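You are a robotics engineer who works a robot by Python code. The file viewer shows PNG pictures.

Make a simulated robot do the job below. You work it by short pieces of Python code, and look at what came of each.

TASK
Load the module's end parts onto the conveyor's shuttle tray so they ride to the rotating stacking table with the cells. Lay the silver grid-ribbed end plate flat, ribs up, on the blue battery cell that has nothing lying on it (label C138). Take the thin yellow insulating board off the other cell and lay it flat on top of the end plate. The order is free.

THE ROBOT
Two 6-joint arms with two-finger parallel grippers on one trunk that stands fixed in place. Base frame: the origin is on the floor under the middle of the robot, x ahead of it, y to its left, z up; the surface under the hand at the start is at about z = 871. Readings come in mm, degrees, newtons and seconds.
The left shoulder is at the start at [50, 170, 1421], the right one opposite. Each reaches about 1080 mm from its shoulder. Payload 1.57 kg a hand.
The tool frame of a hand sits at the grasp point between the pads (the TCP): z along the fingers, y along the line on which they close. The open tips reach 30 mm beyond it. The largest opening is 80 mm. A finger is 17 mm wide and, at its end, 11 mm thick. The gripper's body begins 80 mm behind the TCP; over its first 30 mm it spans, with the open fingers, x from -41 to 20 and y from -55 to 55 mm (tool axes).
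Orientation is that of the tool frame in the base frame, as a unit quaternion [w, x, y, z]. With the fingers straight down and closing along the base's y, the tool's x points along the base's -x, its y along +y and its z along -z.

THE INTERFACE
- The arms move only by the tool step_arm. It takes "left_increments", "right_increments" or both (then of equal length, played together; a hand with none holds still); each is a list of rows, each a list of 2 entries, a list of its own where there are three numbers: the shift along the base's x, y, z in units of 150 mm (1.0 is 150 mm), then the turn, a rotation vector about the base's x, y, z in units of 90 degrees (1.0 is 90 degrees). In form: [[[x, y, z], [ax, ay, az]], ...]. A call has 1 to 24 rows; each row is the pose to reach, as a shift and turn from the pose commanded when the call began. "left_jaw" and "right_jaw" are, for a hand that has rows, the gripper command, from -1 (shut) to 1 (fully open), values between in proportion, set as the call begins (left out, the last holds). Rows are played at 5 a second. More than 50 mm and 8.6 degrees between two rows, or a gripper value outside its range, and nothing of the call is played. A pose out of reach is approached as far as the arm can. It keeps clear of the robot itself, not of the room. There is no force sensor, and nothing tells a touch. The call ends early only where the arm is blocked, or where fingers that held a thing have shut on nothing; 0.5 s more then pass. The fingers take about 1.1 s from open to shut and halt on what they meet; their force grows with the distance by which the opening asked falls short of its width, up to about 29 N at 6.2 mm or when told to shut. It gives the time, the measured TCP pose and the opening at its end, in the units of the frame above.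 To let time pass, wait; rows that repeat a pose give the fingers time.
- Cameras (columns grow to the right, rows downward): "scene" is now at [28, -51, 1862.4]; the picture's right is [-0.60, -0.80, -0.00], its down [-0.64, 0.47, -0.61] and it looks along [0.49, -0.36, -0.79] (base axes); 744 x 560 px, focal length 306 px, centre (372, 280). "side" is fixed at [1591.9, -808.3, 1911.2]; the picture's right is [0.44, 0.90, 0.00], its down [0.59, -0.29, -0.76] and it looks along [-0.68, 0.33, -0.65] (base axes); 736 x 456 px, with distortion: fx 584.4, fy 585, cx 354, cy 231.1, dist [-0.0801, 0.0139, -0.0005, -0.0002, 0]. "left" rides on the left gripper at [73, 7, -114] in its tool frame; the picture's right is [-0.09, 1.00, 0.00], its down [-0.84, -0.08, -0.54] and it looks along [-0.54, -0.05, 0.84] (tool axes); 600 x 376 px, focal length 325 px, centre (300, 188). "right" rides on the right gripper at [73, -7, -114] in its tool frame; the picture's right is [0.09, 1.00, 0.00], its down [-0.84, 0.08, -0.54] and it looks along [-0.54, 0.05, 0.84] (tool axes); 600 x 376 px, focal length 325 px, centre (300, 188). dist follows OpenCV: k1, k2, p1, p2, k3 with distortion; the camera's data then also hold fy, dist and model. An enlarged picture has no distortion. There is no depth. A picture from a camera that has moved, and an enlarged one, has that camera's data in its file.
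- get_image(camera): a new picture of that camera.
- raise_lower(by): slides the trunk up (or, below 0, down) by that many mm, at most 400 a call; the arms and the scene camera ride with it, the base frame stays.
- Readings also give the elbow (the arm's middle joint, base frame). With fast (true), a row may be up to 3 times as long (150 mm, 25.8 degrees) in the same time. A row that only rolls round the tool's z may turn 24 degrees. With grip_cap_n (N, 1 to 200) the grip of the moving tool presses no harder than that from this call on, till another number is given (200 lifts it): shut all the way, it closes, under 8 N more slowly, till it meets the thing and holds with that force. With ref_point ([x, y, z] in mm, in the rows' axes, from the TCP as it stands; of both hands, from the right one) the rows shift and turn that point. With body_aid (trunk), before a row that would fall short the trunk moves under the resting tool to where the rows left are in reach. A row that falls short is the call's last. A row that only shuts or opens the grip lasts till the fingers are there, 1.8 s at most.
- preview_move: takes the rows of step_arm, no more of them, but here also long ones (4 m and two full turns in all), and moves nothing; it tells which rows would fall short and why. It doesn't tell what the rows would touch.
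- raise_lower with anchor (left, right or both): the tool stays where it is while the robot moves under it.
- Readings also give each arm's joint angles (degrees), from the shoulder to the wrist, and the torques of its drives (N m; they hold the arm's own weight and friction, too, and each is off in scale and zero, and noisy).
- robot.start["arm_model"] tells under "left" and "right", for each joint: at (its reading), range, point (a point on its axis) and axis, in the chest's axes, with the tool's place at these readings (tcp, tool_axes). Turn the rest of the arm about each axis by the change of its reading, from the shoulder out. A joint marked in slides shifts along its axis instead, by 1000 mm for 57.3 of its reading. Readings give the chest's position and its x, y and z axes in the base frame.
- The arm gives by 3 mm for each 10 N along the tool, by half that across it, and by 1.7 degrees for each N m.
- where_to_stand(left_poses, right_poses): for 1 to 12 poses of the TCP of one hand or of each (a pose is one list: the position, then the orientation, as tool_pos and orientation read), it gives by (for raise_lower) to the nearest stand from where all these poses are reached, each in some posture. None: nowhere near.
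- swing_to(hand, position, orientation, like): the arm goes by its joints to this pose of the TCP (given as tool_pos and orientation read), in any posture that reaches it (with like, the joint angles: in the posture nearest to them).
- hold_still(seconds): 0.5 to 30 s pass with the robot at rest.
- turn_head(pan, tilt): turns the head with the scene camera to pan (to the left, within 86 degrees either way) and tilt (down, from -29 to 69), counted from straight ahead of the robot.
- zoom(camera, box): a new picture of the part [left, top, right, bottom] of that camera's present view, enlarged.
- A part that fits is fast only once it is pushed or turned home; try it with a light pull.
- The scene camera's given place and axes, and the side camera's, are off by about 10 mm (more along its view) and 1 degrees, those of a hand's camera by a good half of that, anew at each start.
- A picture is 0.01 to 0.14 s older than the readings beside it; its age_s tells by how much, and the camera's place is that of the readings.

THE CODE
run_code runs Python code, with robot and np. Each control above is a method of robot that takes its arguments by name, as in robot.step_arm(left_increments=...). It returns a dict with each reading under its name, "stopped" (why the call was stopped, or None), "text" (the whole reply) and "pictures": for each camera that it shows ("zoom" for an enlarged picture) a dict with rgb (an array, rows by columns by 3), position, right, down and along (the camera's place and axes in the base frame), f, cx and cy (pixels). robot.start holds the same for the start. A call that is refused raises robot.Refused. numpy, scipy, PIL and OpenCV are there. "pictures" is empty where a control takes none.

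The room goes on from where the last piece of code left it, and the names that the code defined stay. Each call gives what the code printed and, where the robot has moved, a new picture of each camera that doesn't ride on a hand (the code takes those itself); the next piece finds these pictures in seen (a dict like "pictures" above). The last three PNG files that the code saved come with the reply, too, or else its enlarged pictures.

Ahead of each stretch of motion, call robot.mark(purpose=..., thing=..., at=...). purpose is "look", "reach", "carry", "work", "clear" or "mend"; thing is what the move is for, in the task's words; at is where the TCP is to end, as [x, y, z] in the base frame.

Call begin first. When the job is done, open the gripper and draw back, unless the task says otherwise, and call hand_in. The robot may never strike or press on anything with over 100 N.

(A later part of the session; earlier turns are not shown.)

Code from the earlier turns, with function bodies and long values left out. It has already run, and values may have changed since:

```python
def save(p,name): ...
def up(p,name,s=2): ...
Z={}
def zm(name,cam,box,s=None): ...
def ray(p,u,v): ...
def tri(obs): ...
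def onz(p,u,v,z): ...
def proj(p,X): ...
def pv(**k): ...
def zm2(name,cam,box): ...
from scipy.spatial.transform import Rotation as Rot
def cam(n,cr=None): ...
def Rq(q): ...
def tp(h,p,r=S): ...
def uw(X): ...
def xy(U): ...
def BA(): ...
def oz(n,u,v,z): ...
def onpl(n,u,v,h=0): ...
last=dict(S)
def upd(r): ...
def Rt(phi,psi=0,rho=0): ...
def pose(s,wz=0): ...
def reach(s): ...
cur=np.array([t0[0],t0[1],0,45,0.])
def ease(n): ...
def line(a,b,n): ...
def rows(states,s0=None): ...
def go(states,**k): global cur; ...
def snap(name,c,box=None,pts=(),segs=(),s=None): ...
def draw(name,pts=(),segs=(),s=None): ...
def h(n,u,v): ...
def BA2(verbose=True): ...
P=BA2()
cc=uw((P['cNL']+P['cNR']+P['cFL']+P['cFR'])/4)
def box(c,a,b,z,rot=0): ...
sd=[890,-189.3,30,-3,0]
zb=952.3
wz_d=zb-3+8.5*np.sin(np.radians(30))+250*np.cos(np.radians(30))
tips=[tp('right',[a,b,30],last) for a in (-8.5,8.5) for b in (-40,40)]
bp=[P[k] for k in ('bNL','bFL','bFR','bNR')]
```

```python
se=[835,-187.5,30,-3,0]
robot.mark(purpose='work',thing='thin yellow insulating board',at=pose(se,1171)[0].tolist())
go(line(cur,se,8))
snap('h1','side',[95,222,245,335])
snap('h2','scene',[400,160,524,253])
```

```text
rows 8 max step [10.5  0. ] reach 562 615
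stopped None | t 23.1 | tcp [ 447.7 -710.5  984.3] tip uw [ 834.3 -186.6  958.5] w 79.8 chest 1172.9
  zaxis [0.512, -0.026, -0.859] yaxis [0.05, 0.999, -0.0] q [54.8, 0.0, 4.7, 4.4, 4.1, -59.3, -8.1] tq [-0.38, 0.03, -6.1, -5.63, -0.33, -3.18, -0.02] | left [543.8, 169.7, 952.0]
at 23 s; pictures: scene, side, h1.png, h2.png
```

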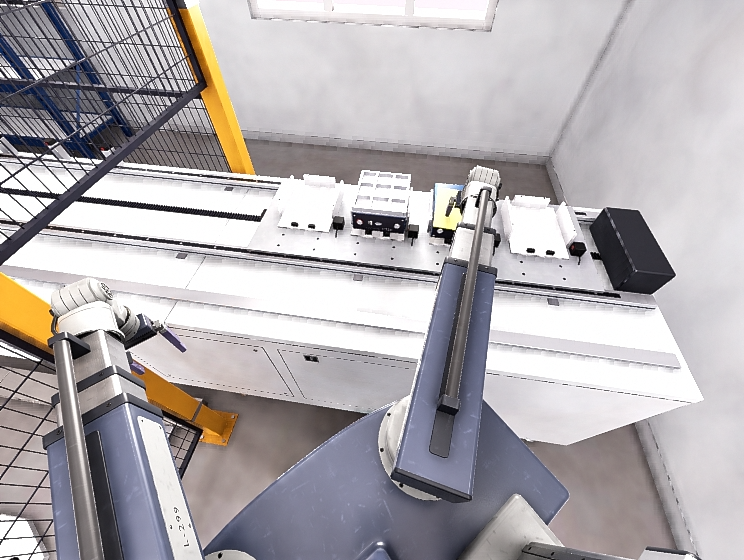

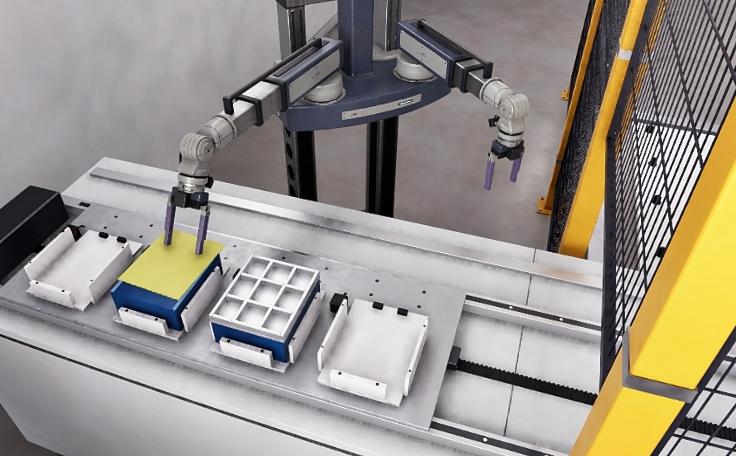

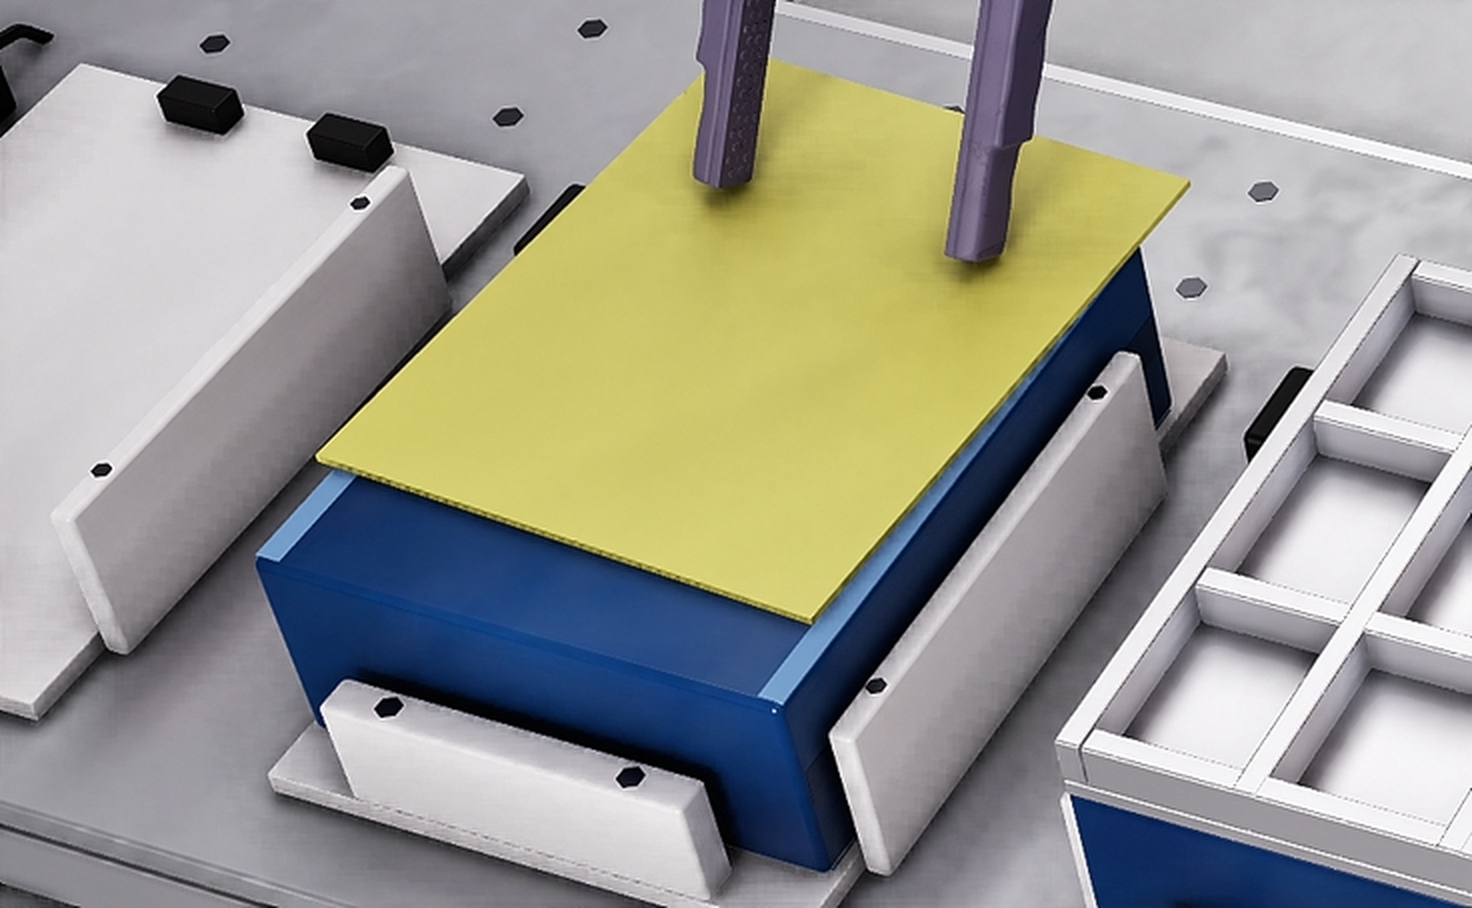

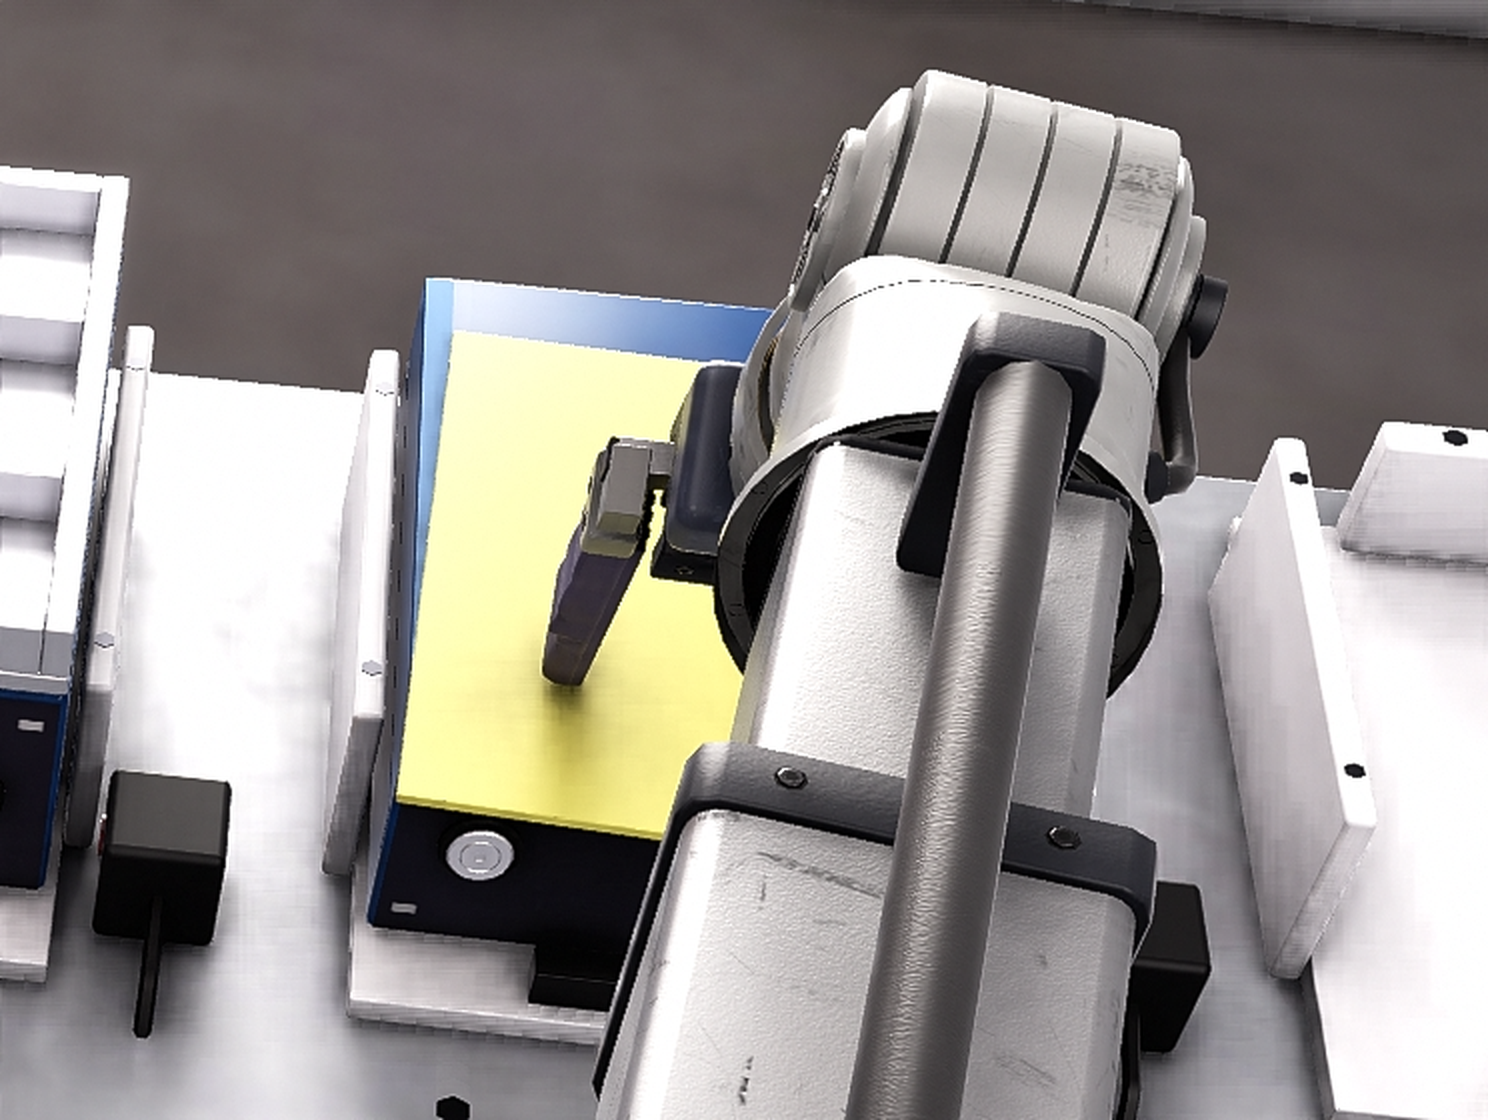

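```python
for o in ([h('h1',1190,181),h('h2',397,795)],[h('h1',812,616),h('h2',454,331)]):
    Zs=dict(Z); Z.update({n:cam(n) for n,_,_ in o}); X,e=tri(o); Z.update(Zs); print(uw(X),e)
bNL,bFL,bFR=[oz(*h('h1',*q),952.3) for q in ((1190,181),(812,616),(316,456))]
bc=(bNL+bFR)/2;byaw=np.degrees(np.arctan2(bFL[1]-bNL[1],bFL[0]-bNL[0]));print(bNL,bFL,bFR,bc,byaw,np.degrees(np.arctan2(-(bFL[0]-bFR[0]),bFL[1]-bFR[1])))
print('C139 far corners',oz(*h('h1',775,708),949.3),oz(*h('h1',257,556),949.3),' before',oz('s_board',409,327,949.3))
def sm(t): t=np.clip(t,0,1);return (1-np.cos(np.pi*t))/2
spre=np.array([758,-146,90,-37,-90.]);n=22
st=[]
for i in range(1,n+1):
    t=i/n;e=sm((t-.1)/.9);s=cur+(spre-cur)*e;s[2]=cur[2]+(spre[2]-cur[2])*sm(t);s[0]=cur[0]+(spre[0]-cur[0])*sm((t-.25)/.75);st.append(s)
pv(right_increments=rows(st))
sgr=np.array([798,-160,90,-25,-90.])
pv(right_increments=rows(st[1::2]+line(spre,sgr,4)+line(sgr,[800,105,90,-22,-90],8)))
```

```text
[781.2 -97.9 951.9] [0.5, 0.5]
[ 979.4 -108.7  952.6] [0.6, 0.6]
[781.8 -97.8 952.3] [ 979.3 -109.1  952.3] [ 971.6 -279.9  952.3] [ 876.7 -188.9  952.3] -3.285602180368298 -2.5901504676556915
C139 far corners [1010.3 -102.1  949.3] [1008.6 -273.5  949.3]  before [1008.5 -103.2  949.3]
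rows 22 max step [17.2  7.7] reach 412 561
every row is in reach
rows 23 max step [50.4 15.4] reach 412 558
every row is in reach
at 23 s; pictures: scene, side
```

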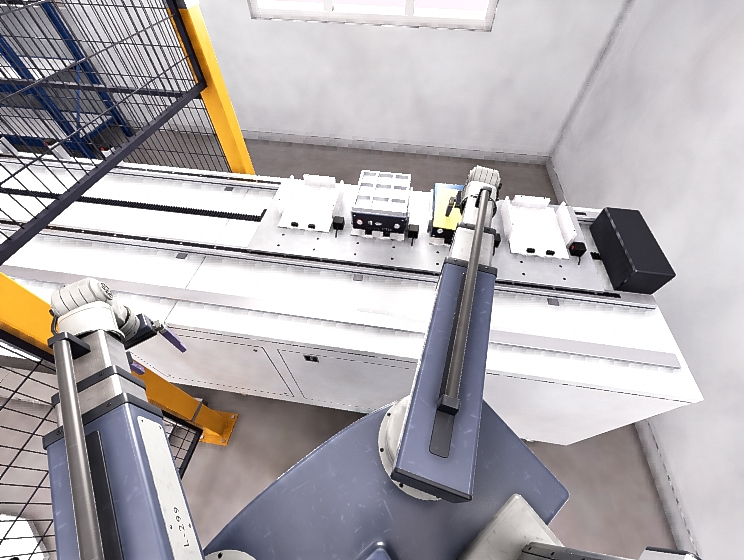

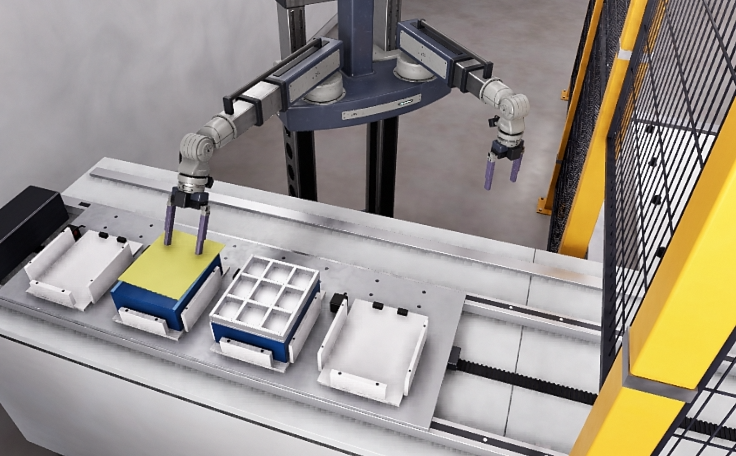

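```python
robot.mark(purpose='reach',thing='thin yellow insulating board',at=pose(sgr,951.5)[0].tolist())
go(st)
tips=[tp('right',[a,b,30],last) for a in (-8.5,8.5) for b in (-40,40)]
snap('i1','side',[120,40,560,320],pts=tips+box(bc,100,86,952.3,-3))
snap('i2','scene',[0,250,420,560])
```

```text
rows 22 max step [17.2  7.7] reach 412 561
stopped None | t 27.7 | tcp [ 428.7 -606.8 1172.2] tip uw [ 756.1 -144.1 1172.2] w 79.9 chest 1172.8
  zaxis [0.796, -0.605, 0.002] yaxis [0.003, 0.001, -1.0] q [32.1, 0.0, 0.5, 0.2, -90.2, -50.0, 0.3] tq [-0.25, 0.05, 0.01, 0.17, -0.86, -0.09, -0.02] | left [542.6, 171.4, 951.8]
at 28 s; pictures: scene, side, i1.png, i2.png
```

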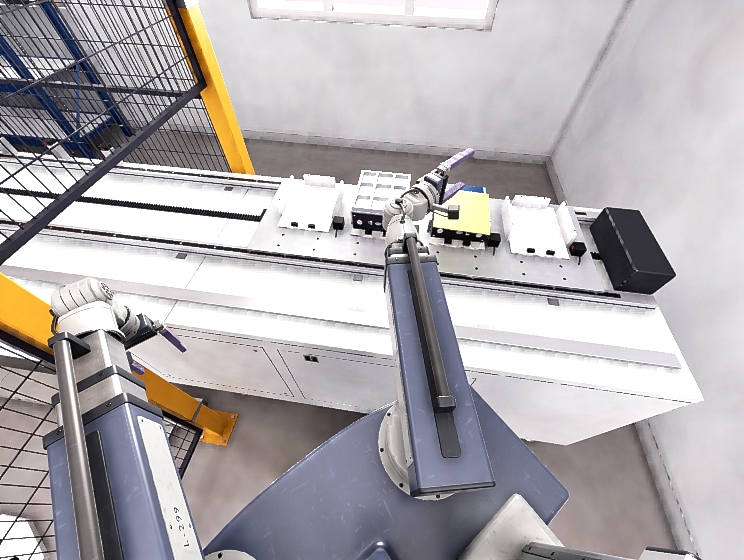

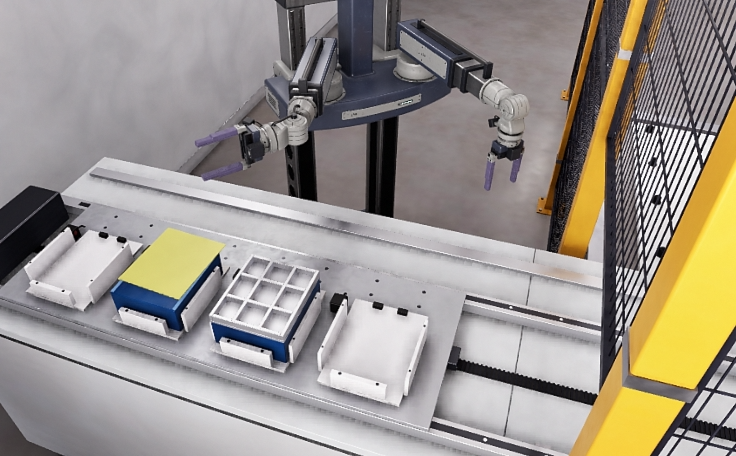

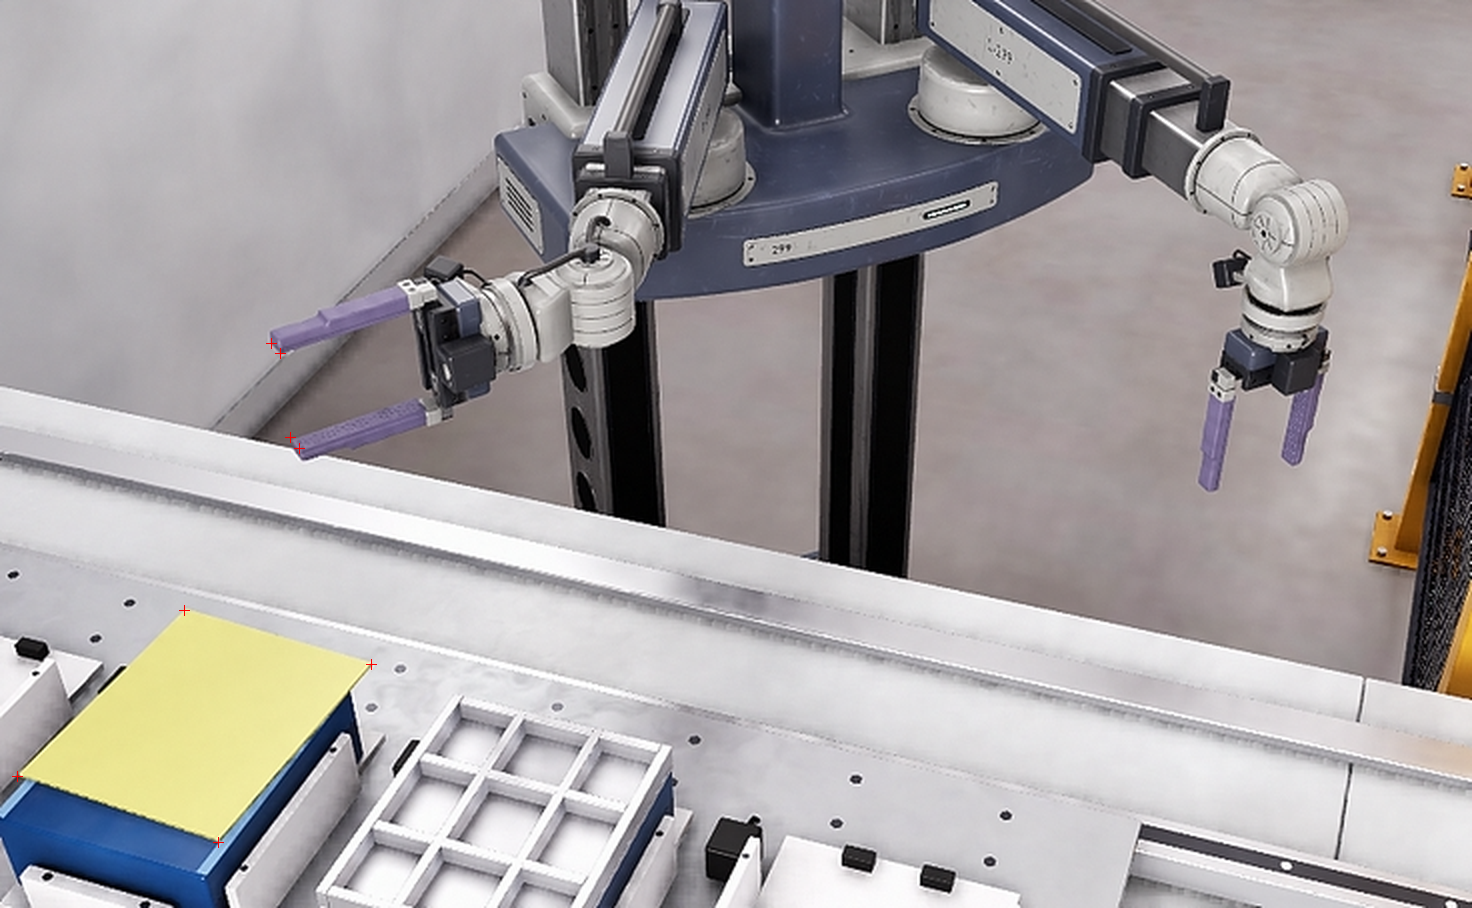

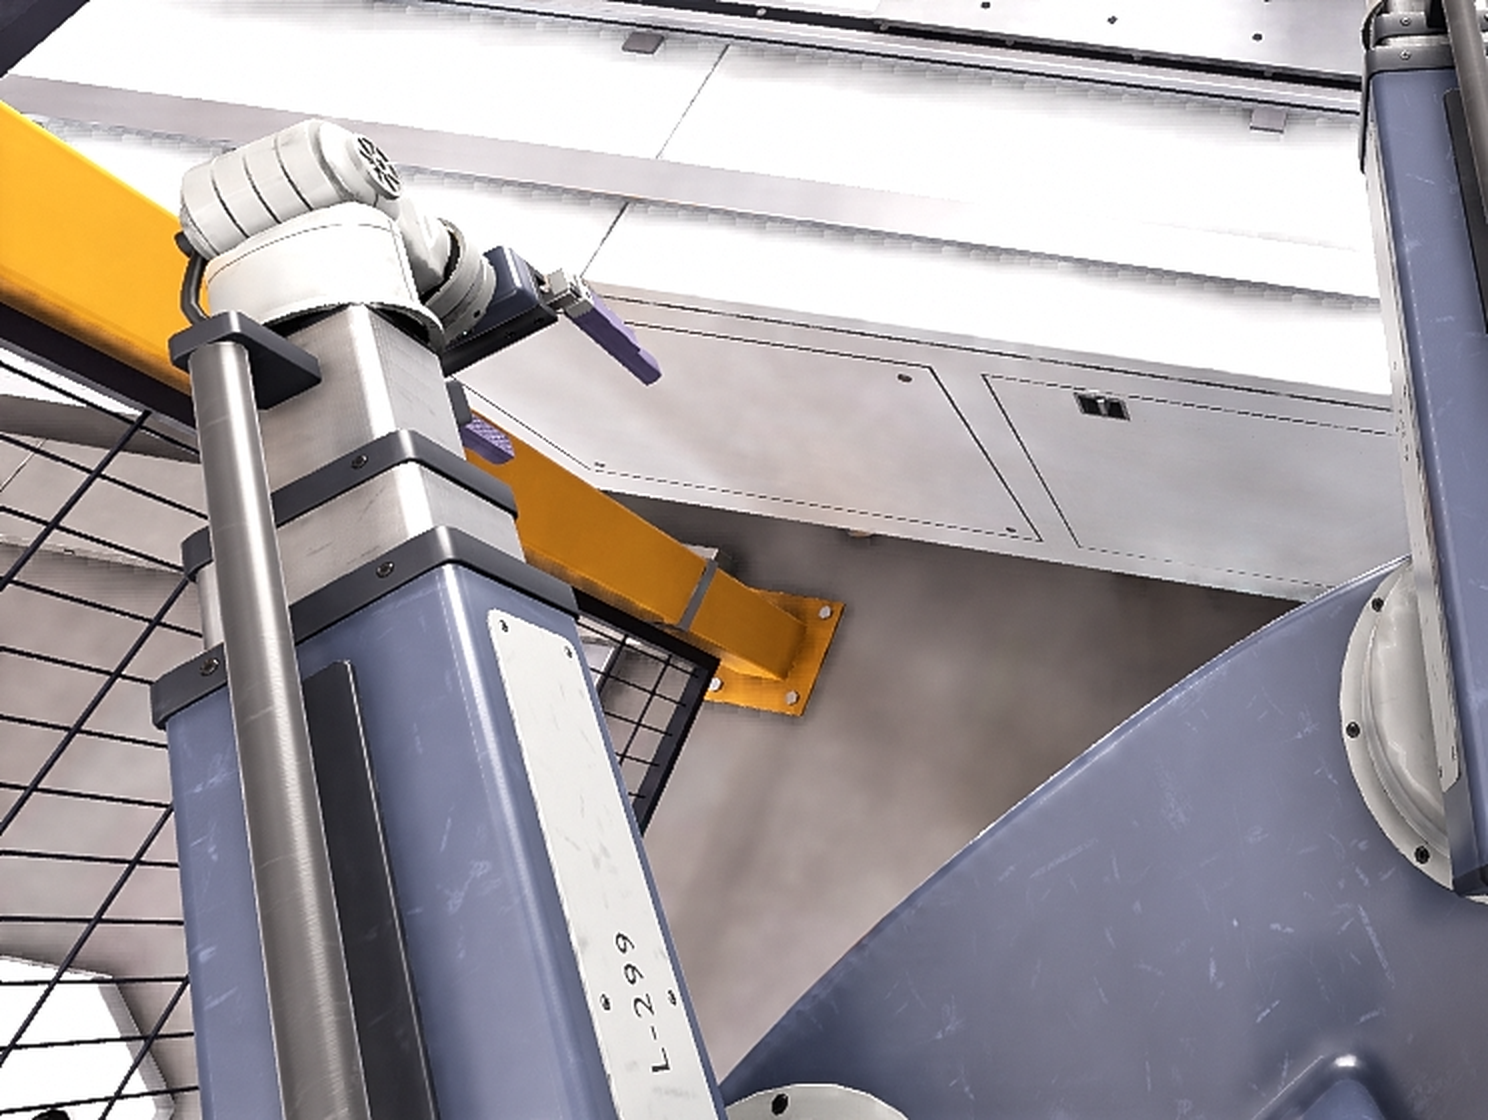

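```python
upd(robot.raise_lower(by=-220))
tips=[tp('right',[a,b,30],last) for a in (-8.5,8.5) for b in (-40,40)]
B=box(bc,100,86,952.3,-3);C139=box([909.5,-187.7],102,87,949.5)
def edges(b): return [(b[i],b[(i+1)%4]) for i in range(4)]
ne=[B[0]+(B[1]-B[0])*t for t in np.linspace(0,1,9)]
snap('j1','side',[130,200,350,340],pts=tips+B)
snap('j2','right',pts=ne+B+C139)
```

```text
stopped None | t 30.7 | tcp [ 427.8 -606.9  951.7] tip uw [ 755.6 -144.8  951.8] w 79.9 chest 951.2
  zaxis [0.797, -0.604, 0.002] yaxis [0.004, 0.002, -1.0] q [32.2, 0.0, 0.5, 0.2, -90.3, -49.9, 0.4] tq [0.1, 0.04, -0.33, 0.21, -0.7, 0.03, -0.05] | left [542.2, 170.4, 732.3]
at 31 s; pictures: scene, side, j1.png, j2.png
```

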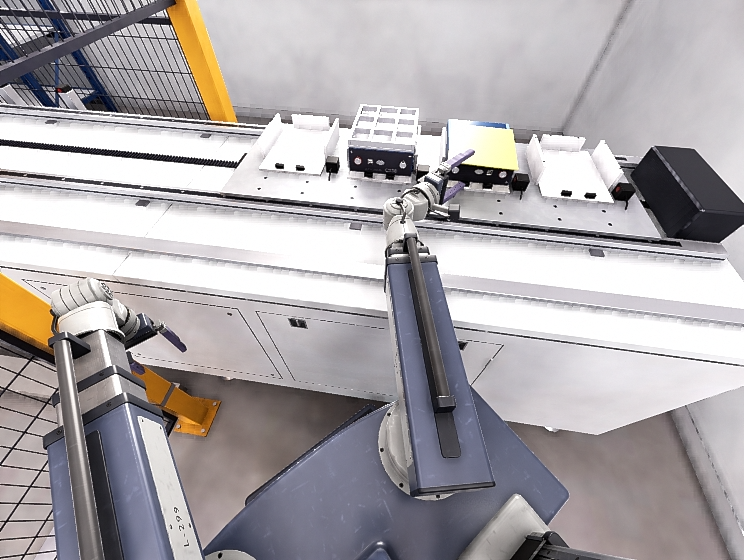

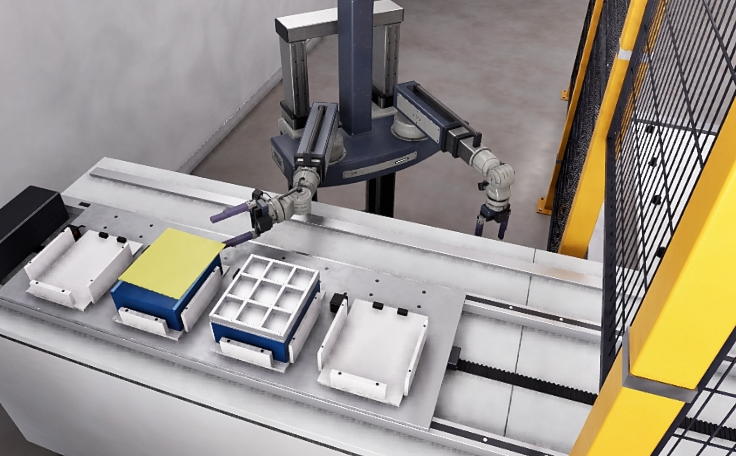

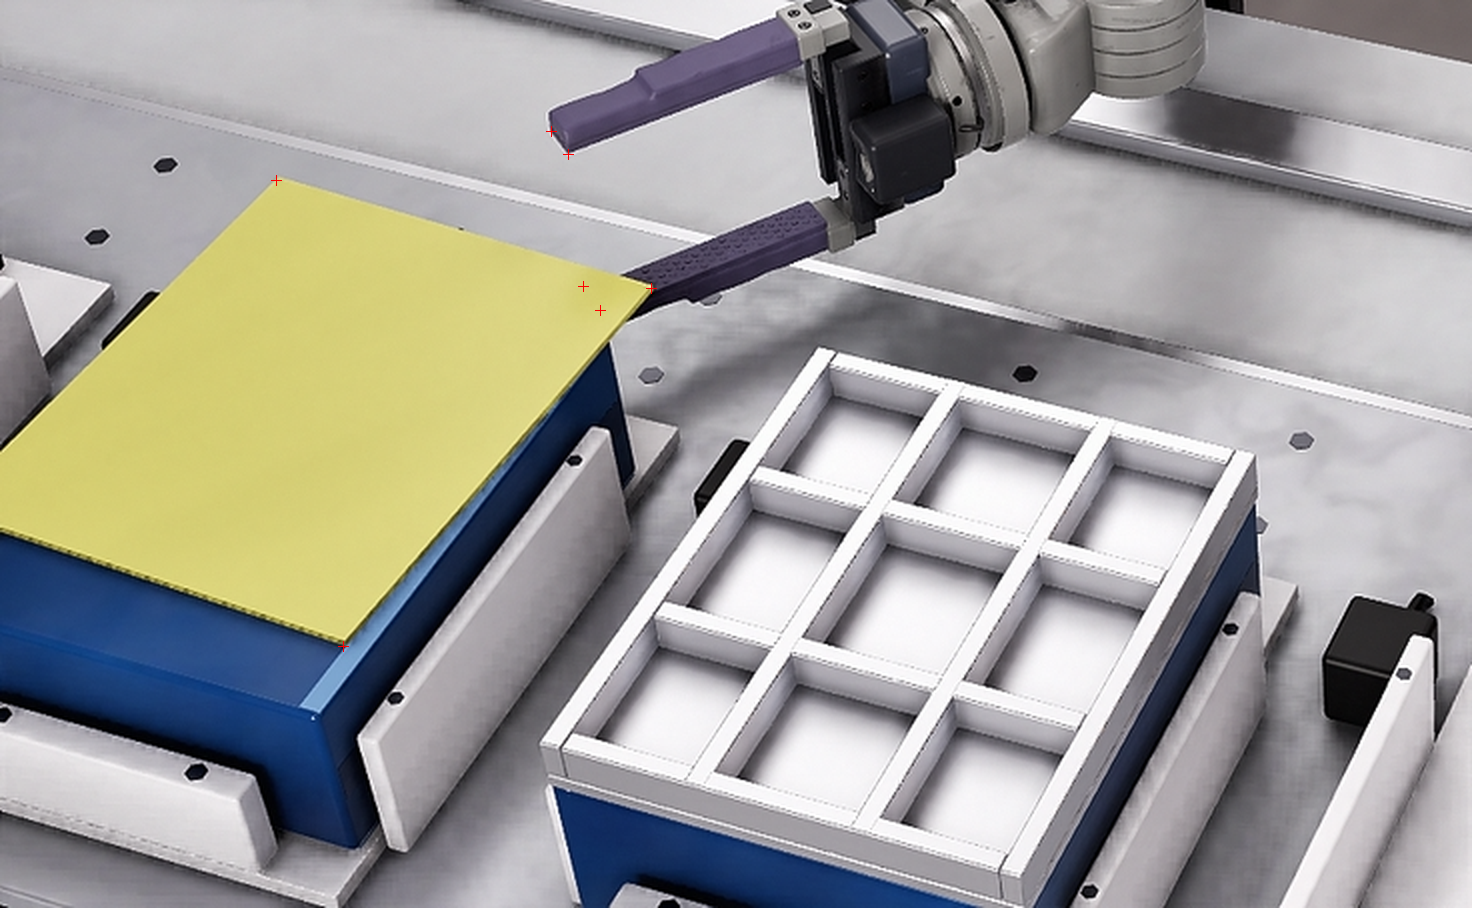

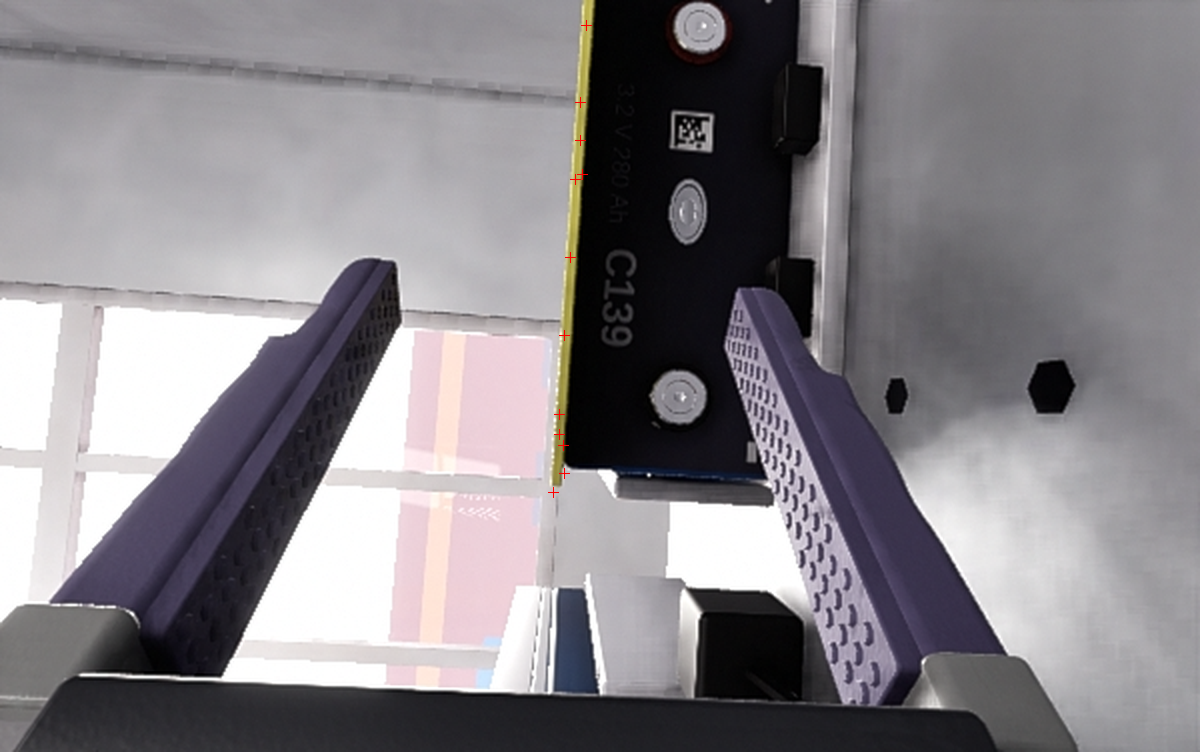

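```python
sgr=np.array([800,-160,90,-25,-90.])
r=go(line(cur,sgr,6),right_jaw=-0.3)
snap('k0','right')
if r['stopped'] is None: go([cur],right_jaw=-1)
Lg=dict(last)
tips=[tp('right',[a,-1.5,30],last) for a in (-8.5,8.5)]
snap('k1','side',[100,210,260,320],pts=tips+B)
snap('k2','right')
```

```text
rows 6 max step [10.9  3. ] reach 412 419
stopped None | t 32.1 | tcp [ 441.9 -648.3  951.2] tip uw [ 798.1 -158.5  951.2] w 28.2 chest 951.2
  zaxis [0.908, -0.419, 0.0] yaxis [0.002, 0.002, -1.0] q [40.7, 0.0, 0.6, 0.3, -90.2, -29.1, 0.3] tq [0.15, 0.03, -0.31, -0.22, -0.56, 0.07, 0.02] | left [542.2, 170.3, 732.4]
rows 1 max step [0 0] reach 419 419
stopped None | t 33.1 | tcp [ 441.8 -648.5  951.5] tip uw [ 798.2 -158.7  951.5] w 2.4 chest 951.3
  zaxis [0.908, -0.419, 0.0] yaxis [0.002, 0.002, -1.0] q [40.8, 0.0, 0.6, 0.3, -90.3, -29.1, 0.3] tq [-0.05, 0.03, -0.33, -0.5, -0.22, -0.02, 0.02] | left [542.1, 170.4, 732.4]
at 33 s; pictures: scene, side, k0.png, k1.png, k2.png
```

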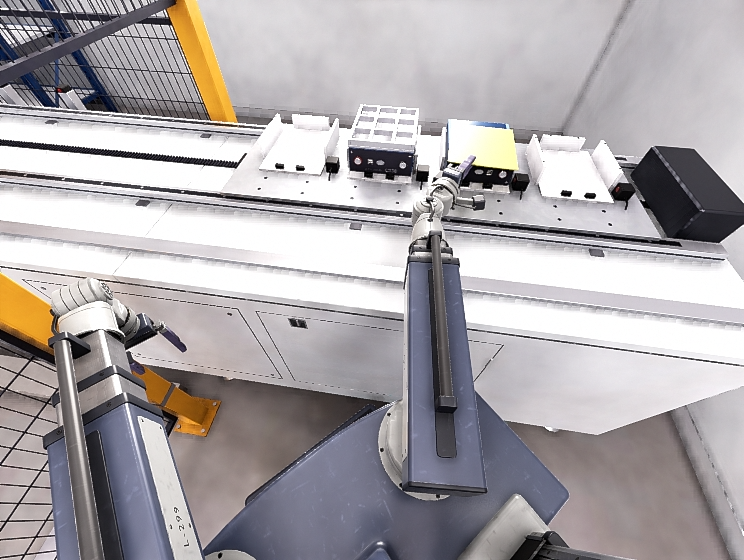

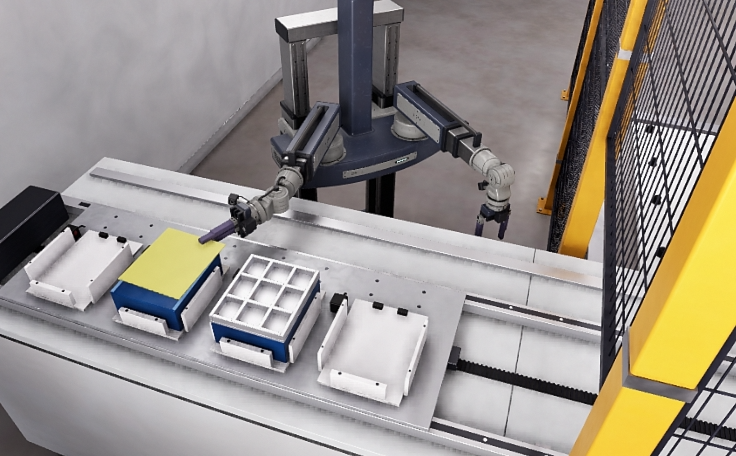

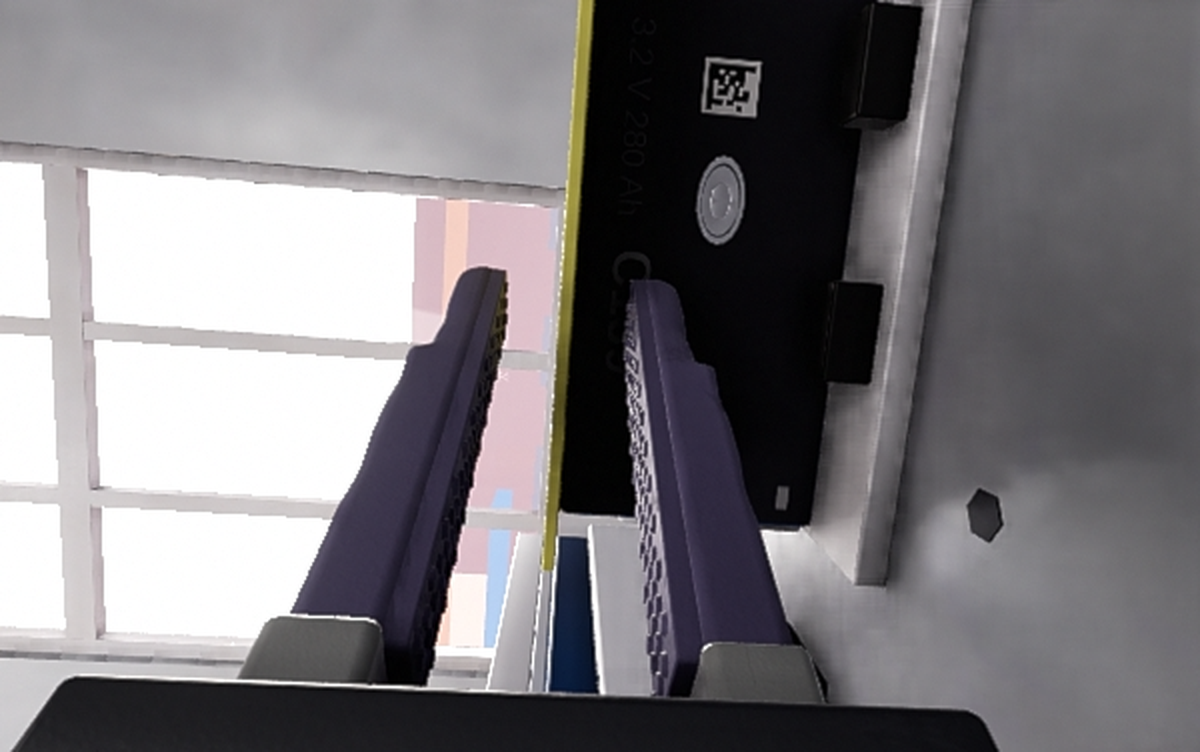

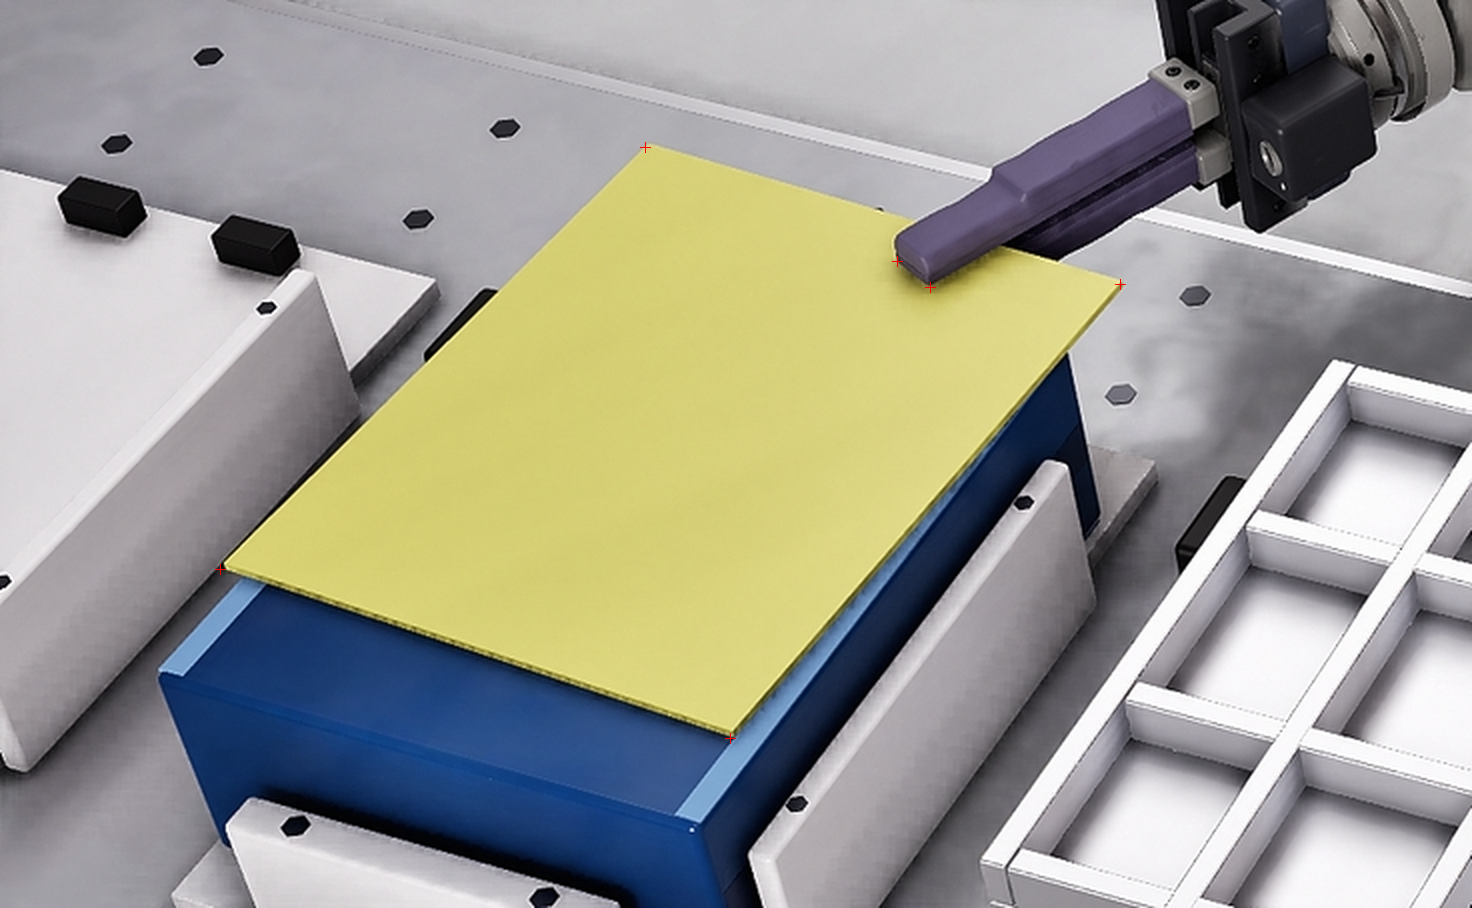

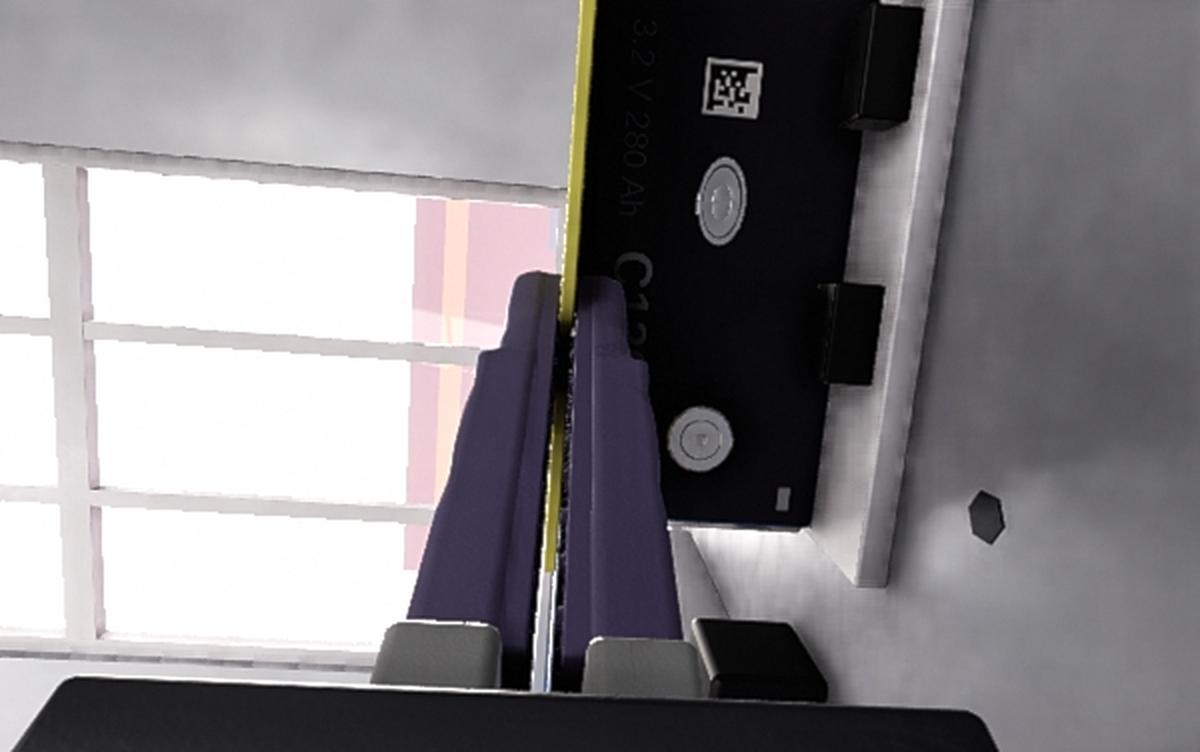

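```python
bc=np.array([876.2,-188.6,952.3])
off=Rot.from_euler('z',3,degrees=True).apply([798.2-bc[0],-158.7-bc[1],0]);print(off)
spl=np.array([801.5,cc[1]+off[1]-1.3,90,-22,-90.]);print(spl)
robot.mark(purpose='carry',thing='thin yellow insulating board',at=pose(spl,973)[0].tolist())
upd(robot.raise_lower(by=50))
B2=box(bc,100,86,1002.8,-3)
snap('l1','side',[90,190,340,350],pts=B2)
snap('l2','right',pts=B2)
snap('l3','scene',[340,90,530,210],pts=B2+box(cc,102,87,971))
```

```text
[-79.5  25.8   0. ]
[801.5 100.2  90.  -22.  -90. ]
stopped None | t 34.3 | tcp [ 441.8 -647.5 1001.9] tip uw [ 797.5 -158.  1001.9] w 12.2 chest 1001.7
  zaxis [0.908, -0.42, -0.001] yaxis [0.0, 0.003, -1.0] q [40.7, 0.0, 0.6, 0.3, -90.1, -29.1, 0.2] tq [-0.15, 0.05, -0.15, -0.05, -0.72, -0.01, 0.04] | left [543.4, 170.4, 780.8]
at 35 s; pictures: scene, side, l1.png, l2.png, l3.png
```

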